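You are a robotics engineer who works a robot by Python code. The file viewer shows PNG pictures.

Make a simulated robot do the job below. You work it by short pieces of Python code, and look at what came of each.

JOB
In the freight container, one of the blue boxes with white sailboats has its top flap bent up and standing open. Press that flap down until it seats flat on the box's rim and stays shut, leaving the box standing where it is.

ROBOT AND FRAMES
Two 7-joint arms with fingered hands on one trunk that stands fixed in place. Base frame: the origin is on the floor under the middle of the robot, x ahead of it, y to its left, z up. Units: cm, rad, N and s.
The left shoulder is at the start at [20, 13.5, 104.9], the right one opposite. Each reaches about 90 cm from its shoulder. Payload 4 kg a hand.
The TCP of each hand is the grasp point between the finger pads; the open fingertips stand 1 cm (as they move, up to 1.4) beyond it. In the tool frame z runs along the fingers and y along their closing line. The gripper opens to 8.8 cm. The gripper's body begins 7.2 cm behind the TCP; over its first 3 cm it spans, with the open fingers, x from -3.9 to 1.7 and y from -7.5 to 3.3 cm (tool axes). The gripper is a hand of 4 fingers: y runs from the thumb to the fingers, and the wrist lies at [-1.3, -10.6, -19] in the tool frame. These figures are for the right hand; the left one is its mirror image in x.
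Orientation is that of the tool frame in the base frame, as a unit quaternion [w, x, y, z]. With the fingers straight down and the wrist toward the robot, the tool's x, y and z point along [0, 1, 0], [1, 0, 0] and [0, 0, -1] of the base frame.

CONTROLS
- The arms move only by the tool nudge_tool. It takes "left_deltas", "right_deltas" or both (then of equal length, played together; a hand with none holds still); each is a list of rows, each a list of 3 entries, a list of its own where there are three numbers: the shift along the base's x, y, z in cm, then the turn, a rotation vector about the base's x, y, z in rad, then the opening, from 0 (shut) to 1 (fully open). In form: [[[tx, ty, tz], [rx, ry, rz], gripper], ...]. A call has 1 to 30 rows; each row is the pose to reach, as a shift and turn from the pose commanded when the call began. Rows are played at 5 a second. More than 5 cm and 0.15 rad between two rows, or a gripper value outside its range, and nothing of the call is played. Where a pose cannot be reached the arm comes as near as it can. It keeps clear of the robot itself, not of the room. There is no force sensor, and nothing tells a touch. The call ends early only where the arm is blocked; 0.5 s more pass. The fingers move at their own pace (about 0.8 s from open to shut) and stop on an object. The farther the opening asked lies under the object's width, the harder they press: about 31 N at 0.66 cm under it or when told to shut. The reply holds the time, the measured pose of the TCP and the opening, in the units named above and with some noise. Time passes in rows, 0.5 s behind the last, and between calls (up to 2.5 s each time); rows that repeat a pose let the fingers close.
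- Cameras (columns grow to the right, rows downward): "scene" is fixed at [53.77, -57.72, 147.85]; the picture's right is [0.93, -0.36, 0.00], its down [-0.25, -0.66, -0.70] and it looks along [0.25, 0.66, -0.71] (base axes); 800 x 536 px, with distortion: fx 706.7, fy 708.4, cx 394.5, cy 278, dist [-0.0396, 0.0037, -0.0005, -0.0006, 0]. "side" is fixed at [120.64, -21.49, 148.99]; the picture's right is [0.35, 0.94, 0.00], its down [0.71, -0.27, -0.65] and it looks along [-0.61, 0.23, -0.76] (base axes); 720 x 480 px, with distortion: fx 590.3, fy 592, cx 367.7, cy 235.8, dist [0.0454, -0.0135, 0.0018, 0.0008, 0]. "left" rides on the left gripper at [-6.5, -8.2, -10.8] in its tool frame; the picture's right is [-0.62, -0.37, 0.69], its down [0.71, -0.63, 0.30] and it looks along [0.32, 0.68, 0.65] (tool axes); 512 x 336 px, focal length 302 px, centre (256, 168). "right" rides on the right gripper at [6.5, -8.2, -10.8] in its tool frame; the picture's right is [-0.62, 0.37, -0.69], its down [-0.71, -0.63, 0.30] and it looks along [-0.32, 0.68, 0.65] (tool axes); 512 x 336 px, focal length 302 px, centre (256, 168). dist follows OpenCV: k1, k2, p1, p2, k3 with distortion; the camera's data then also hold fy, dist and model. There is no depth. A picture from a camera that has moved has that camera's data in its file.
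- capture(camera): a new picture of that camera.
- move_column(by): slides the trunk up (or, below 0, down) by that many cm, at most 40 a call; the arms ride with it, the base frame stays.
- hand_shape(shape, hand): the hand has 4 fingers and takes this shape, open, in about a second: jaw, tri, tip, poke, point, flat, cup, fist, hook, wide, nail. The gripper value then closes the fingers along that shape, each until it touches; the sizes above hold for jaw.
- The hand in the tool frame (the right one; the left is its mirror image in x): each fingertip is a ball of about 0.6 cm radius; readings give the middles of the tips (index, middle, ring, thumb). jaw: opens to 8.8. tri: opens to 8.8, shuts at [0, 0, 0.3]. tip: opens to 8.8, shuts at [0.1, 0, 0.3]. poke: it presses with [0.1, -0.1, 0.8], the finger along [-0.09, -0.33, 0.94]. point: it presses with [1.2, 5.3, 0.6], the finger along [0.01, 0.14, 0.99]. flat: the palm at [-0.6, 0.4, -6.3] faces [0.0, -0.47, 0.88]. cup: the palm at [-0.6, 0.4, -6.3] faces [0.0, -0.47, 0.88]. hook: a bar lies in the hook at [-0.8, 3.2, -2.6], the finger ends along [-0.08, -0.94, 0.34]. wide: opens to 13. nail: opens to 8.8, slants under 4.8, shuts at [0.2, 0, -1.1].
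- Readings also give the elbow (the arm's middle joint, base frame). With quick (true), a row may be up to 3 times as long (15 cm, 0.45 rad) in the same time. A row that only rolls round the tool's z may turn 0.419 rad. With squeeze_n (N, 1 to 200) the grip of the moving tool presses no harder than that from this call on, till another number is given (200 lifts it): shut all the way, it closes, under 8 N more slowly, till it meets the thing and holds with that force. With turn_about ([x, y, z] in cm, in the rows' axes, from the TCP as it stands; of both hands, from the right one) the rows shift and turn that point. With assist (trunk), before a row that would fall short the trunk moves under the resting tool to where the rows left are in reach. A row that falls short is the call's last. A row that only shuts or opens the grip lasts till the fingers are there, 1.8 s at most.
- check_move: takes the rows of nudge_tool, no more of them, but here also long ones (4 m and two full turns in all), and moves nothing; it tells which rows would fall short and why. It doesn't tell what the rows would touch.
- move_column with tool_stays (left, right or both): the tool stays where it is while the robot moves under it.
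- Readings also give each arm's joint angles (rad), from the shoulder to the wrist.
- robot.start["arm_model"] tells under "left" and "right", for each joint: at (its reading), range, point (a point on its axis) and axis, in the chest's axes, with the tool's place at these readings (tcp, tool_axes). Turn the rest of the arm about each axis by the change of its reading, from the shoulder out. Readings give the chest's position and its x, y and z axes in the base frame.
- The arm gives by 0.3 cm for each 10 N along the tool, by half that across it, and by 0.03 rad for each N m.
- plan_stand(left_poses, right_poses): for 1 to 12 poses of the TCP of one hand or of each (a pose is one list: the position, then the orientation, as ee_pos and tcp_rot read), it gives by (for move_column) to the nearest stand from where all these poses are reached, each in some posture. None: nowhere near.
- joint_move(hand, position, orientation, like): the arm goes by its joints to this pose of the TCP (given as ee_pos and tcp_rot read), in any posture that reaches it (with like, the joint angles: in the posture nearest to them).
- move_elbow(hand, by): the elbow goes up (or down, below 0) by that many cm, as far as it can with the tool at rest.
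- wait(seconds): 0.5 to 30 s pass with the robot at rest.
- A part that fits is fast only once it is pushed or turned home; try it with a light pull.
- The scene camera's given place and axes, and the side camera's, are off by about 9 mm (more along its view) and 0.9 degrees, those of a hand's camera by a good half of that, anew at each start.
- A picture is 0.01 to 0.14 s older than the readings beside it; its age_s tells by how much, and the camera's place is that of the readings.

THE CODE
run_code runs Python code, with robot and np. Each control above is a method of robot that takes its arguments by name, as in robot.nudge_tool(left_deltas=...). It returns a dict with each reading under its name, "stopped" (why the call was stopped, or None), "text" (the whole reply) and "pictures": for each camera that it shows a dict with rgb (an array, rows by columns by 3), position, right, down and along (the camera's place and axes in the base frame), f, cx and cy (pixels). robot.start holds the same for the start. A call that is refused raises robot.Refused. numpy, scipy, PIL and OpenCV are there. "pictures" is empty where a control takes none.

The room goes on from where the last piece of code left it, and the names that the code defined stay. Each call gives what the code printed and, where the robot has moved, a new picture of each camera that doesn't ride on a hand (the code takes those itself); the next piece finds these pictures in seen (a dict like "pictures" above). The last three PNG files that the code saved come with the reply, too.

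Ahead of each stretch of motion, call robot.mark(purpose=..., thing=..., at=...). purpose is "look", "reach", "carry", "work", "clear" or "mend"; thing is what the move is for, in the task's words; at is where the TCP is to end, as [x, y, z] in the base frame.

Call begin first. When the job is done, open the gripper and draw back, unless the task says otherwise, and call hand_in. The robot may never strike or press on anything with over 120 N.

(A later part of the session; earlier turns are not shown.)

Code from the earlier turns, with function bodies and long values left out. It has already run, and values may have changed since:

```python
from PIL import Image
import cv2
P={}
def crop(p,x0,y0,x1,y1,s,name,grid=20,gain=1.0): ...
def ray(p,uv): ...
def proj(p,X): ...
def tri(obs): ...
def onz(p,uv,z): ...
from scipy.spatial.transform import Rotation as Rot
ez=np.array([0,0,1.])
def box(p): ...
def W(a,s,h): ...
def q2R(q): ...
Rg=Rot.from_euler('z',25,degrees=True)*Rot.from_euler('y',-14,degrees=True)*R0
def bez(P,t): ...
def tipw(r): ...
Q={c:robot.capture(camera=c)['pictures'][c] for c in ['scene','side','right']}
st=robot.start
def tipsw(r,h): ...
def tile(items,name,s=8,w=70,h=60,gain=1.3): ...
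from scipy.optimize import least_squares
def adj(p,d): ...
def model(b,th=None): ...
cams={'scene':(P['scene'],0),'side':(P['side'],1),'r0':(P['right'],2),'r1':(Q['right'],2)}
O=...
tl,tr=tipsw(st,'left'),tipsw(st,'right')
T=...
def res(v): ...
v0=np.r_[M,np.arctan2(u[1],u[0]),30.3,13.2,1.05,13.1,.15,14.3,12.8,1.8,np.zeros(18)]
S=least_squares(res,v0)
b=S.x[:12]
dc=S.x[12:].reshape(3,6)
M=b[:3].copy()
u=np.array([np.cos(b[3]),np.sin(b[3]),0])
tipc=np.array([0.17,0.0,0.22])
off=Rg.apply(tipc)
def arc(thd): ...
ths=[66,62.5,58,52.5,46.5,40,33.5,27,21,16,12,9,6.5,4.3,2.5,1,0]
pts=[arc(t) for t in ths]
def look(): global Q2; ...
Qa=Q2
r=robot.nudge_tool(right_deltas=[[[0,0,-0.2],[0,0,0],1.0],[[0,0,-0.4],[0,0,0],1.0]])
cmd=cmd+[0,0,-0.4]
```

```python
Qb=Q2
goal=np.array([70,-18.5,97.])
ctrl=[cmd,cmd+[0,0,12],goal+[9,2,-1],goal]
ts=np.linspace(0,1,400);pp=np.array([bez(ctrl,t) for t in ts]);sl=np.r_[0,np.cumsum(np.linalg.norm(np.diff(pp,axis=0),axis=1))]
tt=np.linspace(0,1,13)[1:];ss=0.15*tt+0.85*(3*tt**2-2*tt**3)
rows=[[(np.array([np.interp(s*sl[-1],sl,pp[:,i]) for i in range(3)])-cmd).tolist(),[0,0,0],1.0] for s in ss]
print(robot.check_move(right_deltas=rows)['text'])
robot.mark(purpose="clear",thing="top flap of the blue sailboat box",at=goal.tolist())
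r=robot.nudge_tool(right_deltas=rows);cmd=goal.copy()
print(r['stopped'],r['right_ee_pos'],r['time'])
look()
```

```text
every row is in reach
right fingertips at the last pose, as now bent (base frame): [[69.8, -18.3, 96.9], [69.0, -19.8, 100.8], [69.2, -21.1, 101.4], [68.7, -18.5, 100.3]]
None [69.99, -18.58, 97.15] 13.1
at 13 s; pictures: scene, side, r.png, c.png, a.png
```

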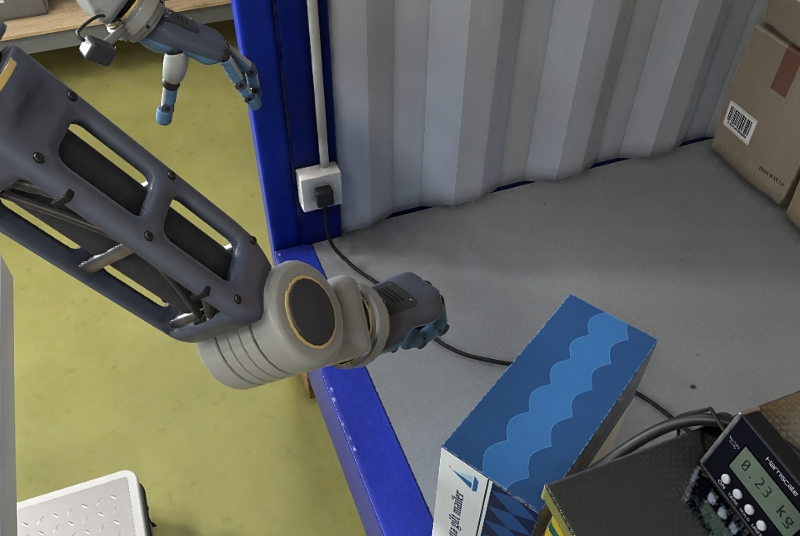

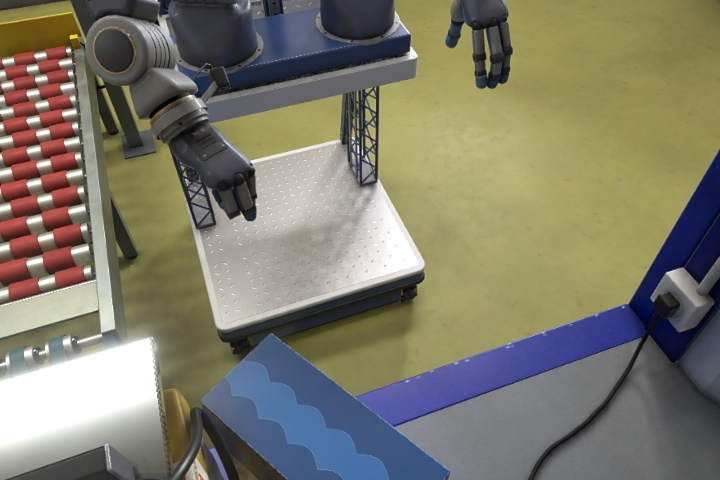

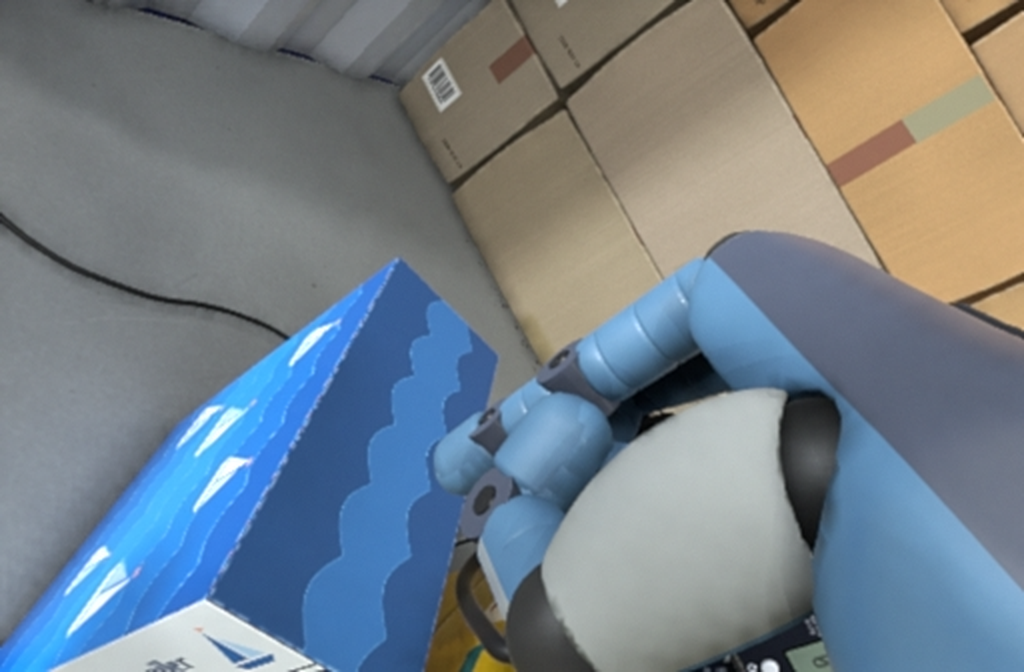

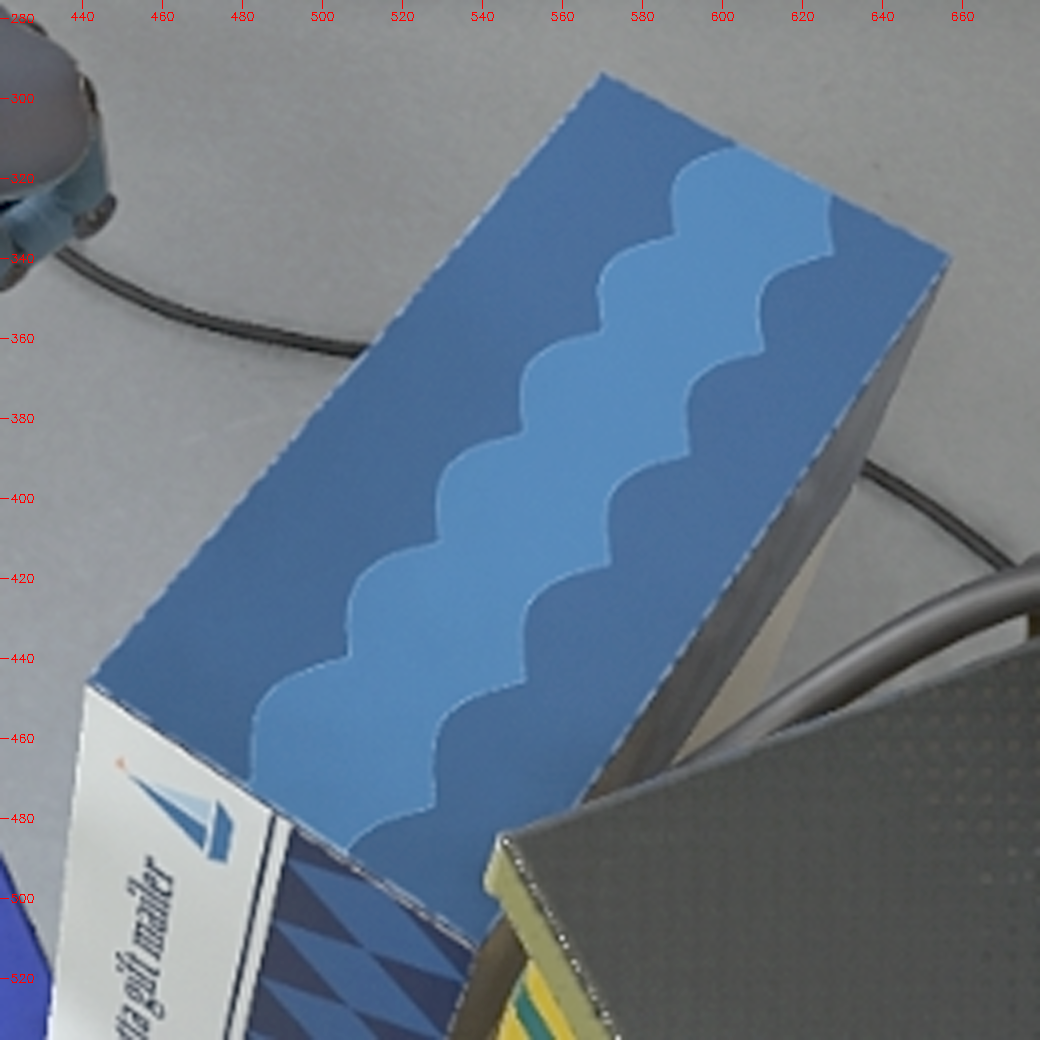

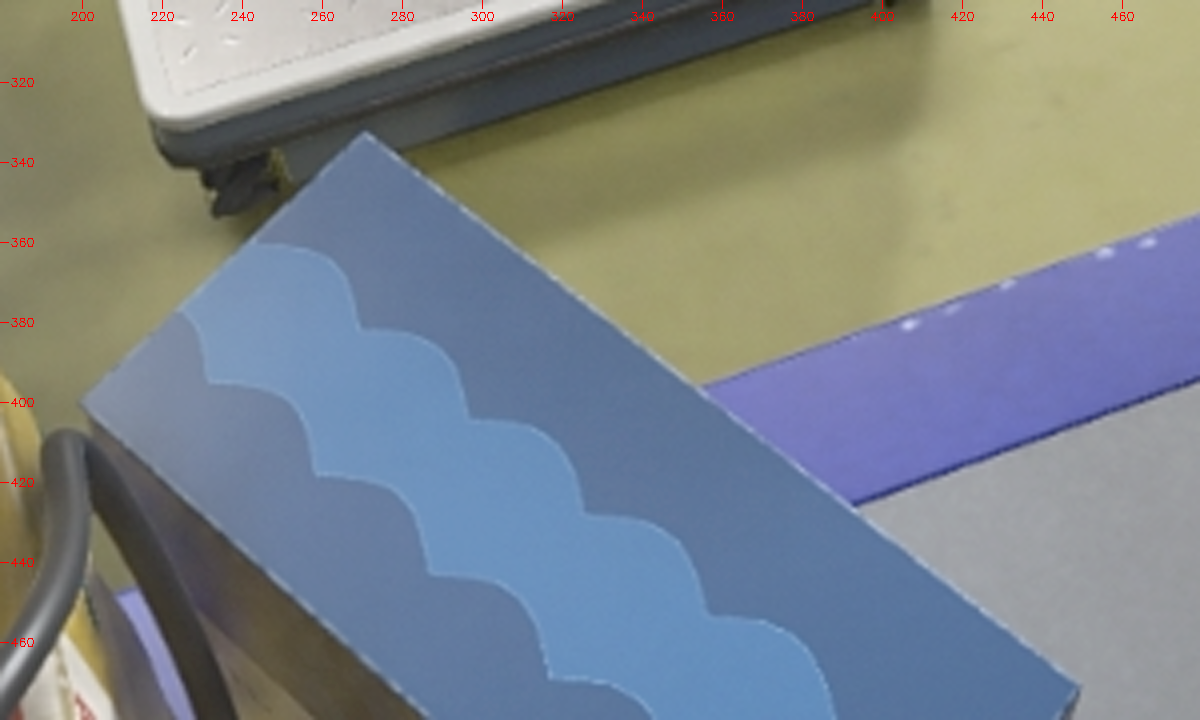

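```python
robot.mark(purpose="clear",thing="top flap of the blue sailboat box",at=goal.tolist())
r=robot.hand_shape(shape='jaw',hand='right')
print(r['time'],r['right_grip_width'])
Fp=robot.capture(camera='scene')['pictures']['scene']
def shift(a,b,x0,y0,x1,y1):
    g=lambda p:cv2.cvtColor(p['rgb'][y0:y1,x0:x1],cv2.COLOR_RGB2GRAY).astype(np.float32)
    w=np.eye(2,3,dtype=np.float32)
    cc,w=cv2.findTransformECC(g(a),g(b),w,cv2.MOTION_TRANSLATION)
    return round(cc,3),w[:,2].round(2)
print('flap far corner, pressed vs now',shift(Qb['scene'],Fp,560,288,610,318))
print('flap near corner, pressed vs now',shift(Qb['scene'],Fp,432,425,495,470))
print('box wall, start vs now',shift(P['scene'],Fp,430,485,490,534))
tile([(P['scene'],430,430),(Fp,430,430),(Qb['scene'],550,280),(Fp,550,280)],'b.png')
```

```text
14.0 8.19
flap far corner, pressed vs now (0.999, array([0.  , 0.03], dtype=float32))
flap near corner, pressed vs now (0.999, array([-0.02,  0.04], dtype=float32))
box wall, start vs now (0.996, array([-0.01,  0.02], dtype=float32))
at 14 s; pictures: scene, side, b.png
```

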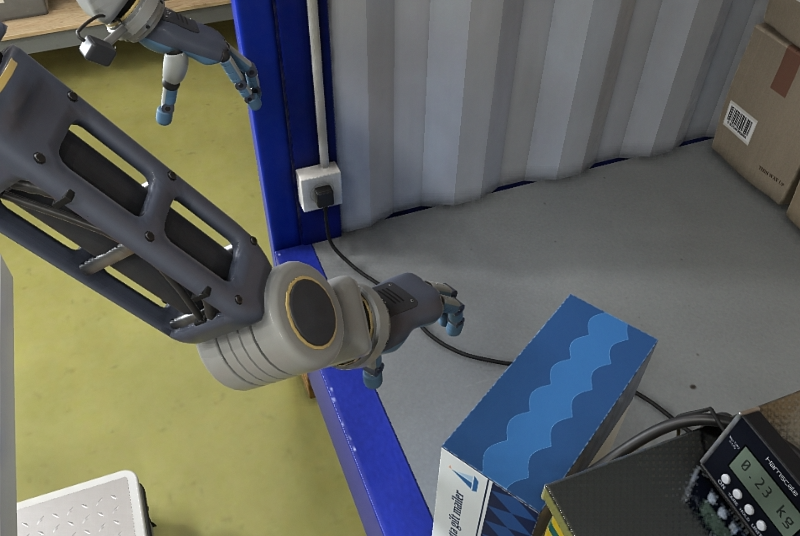

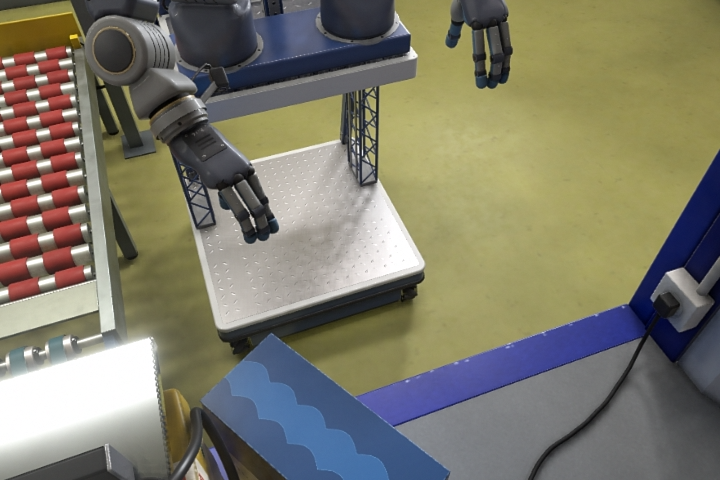

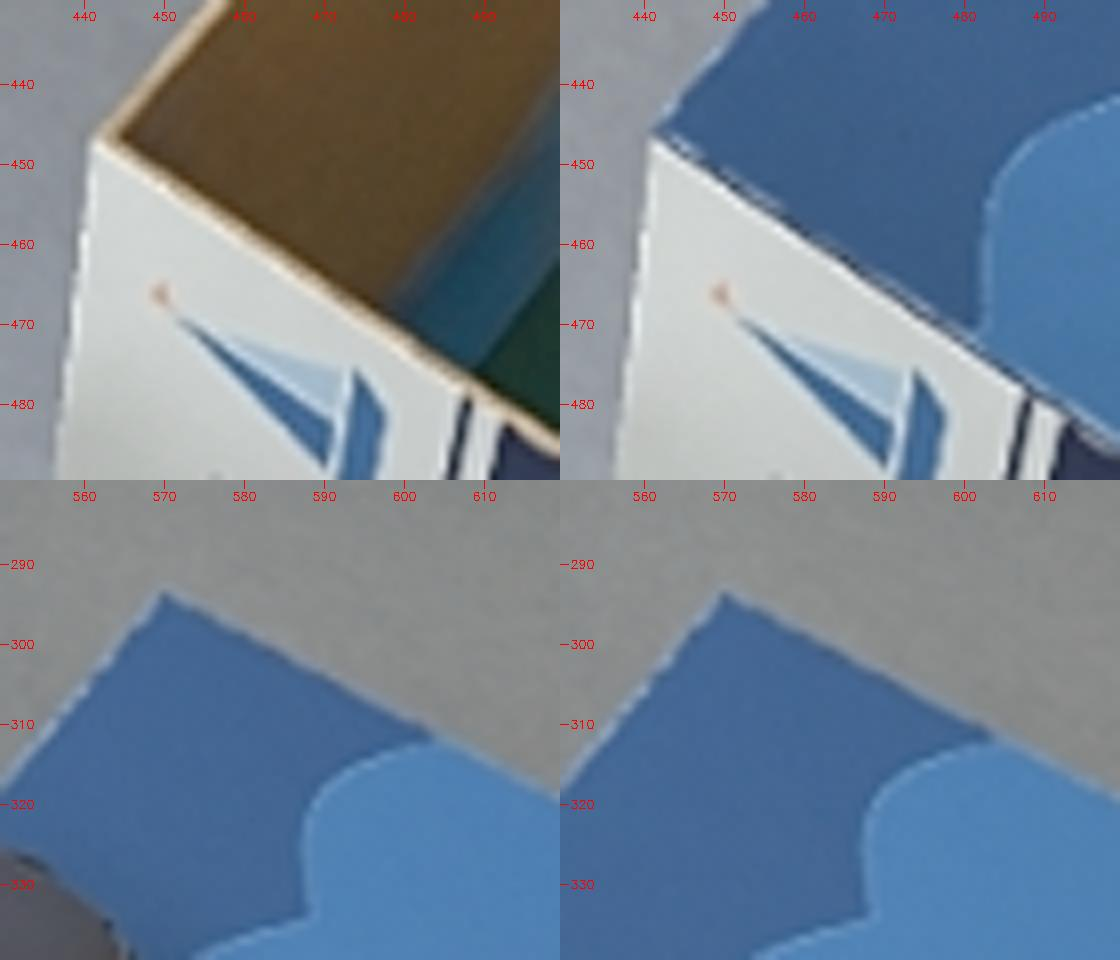

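Request:
hand_in()

```text
Handed in.
```

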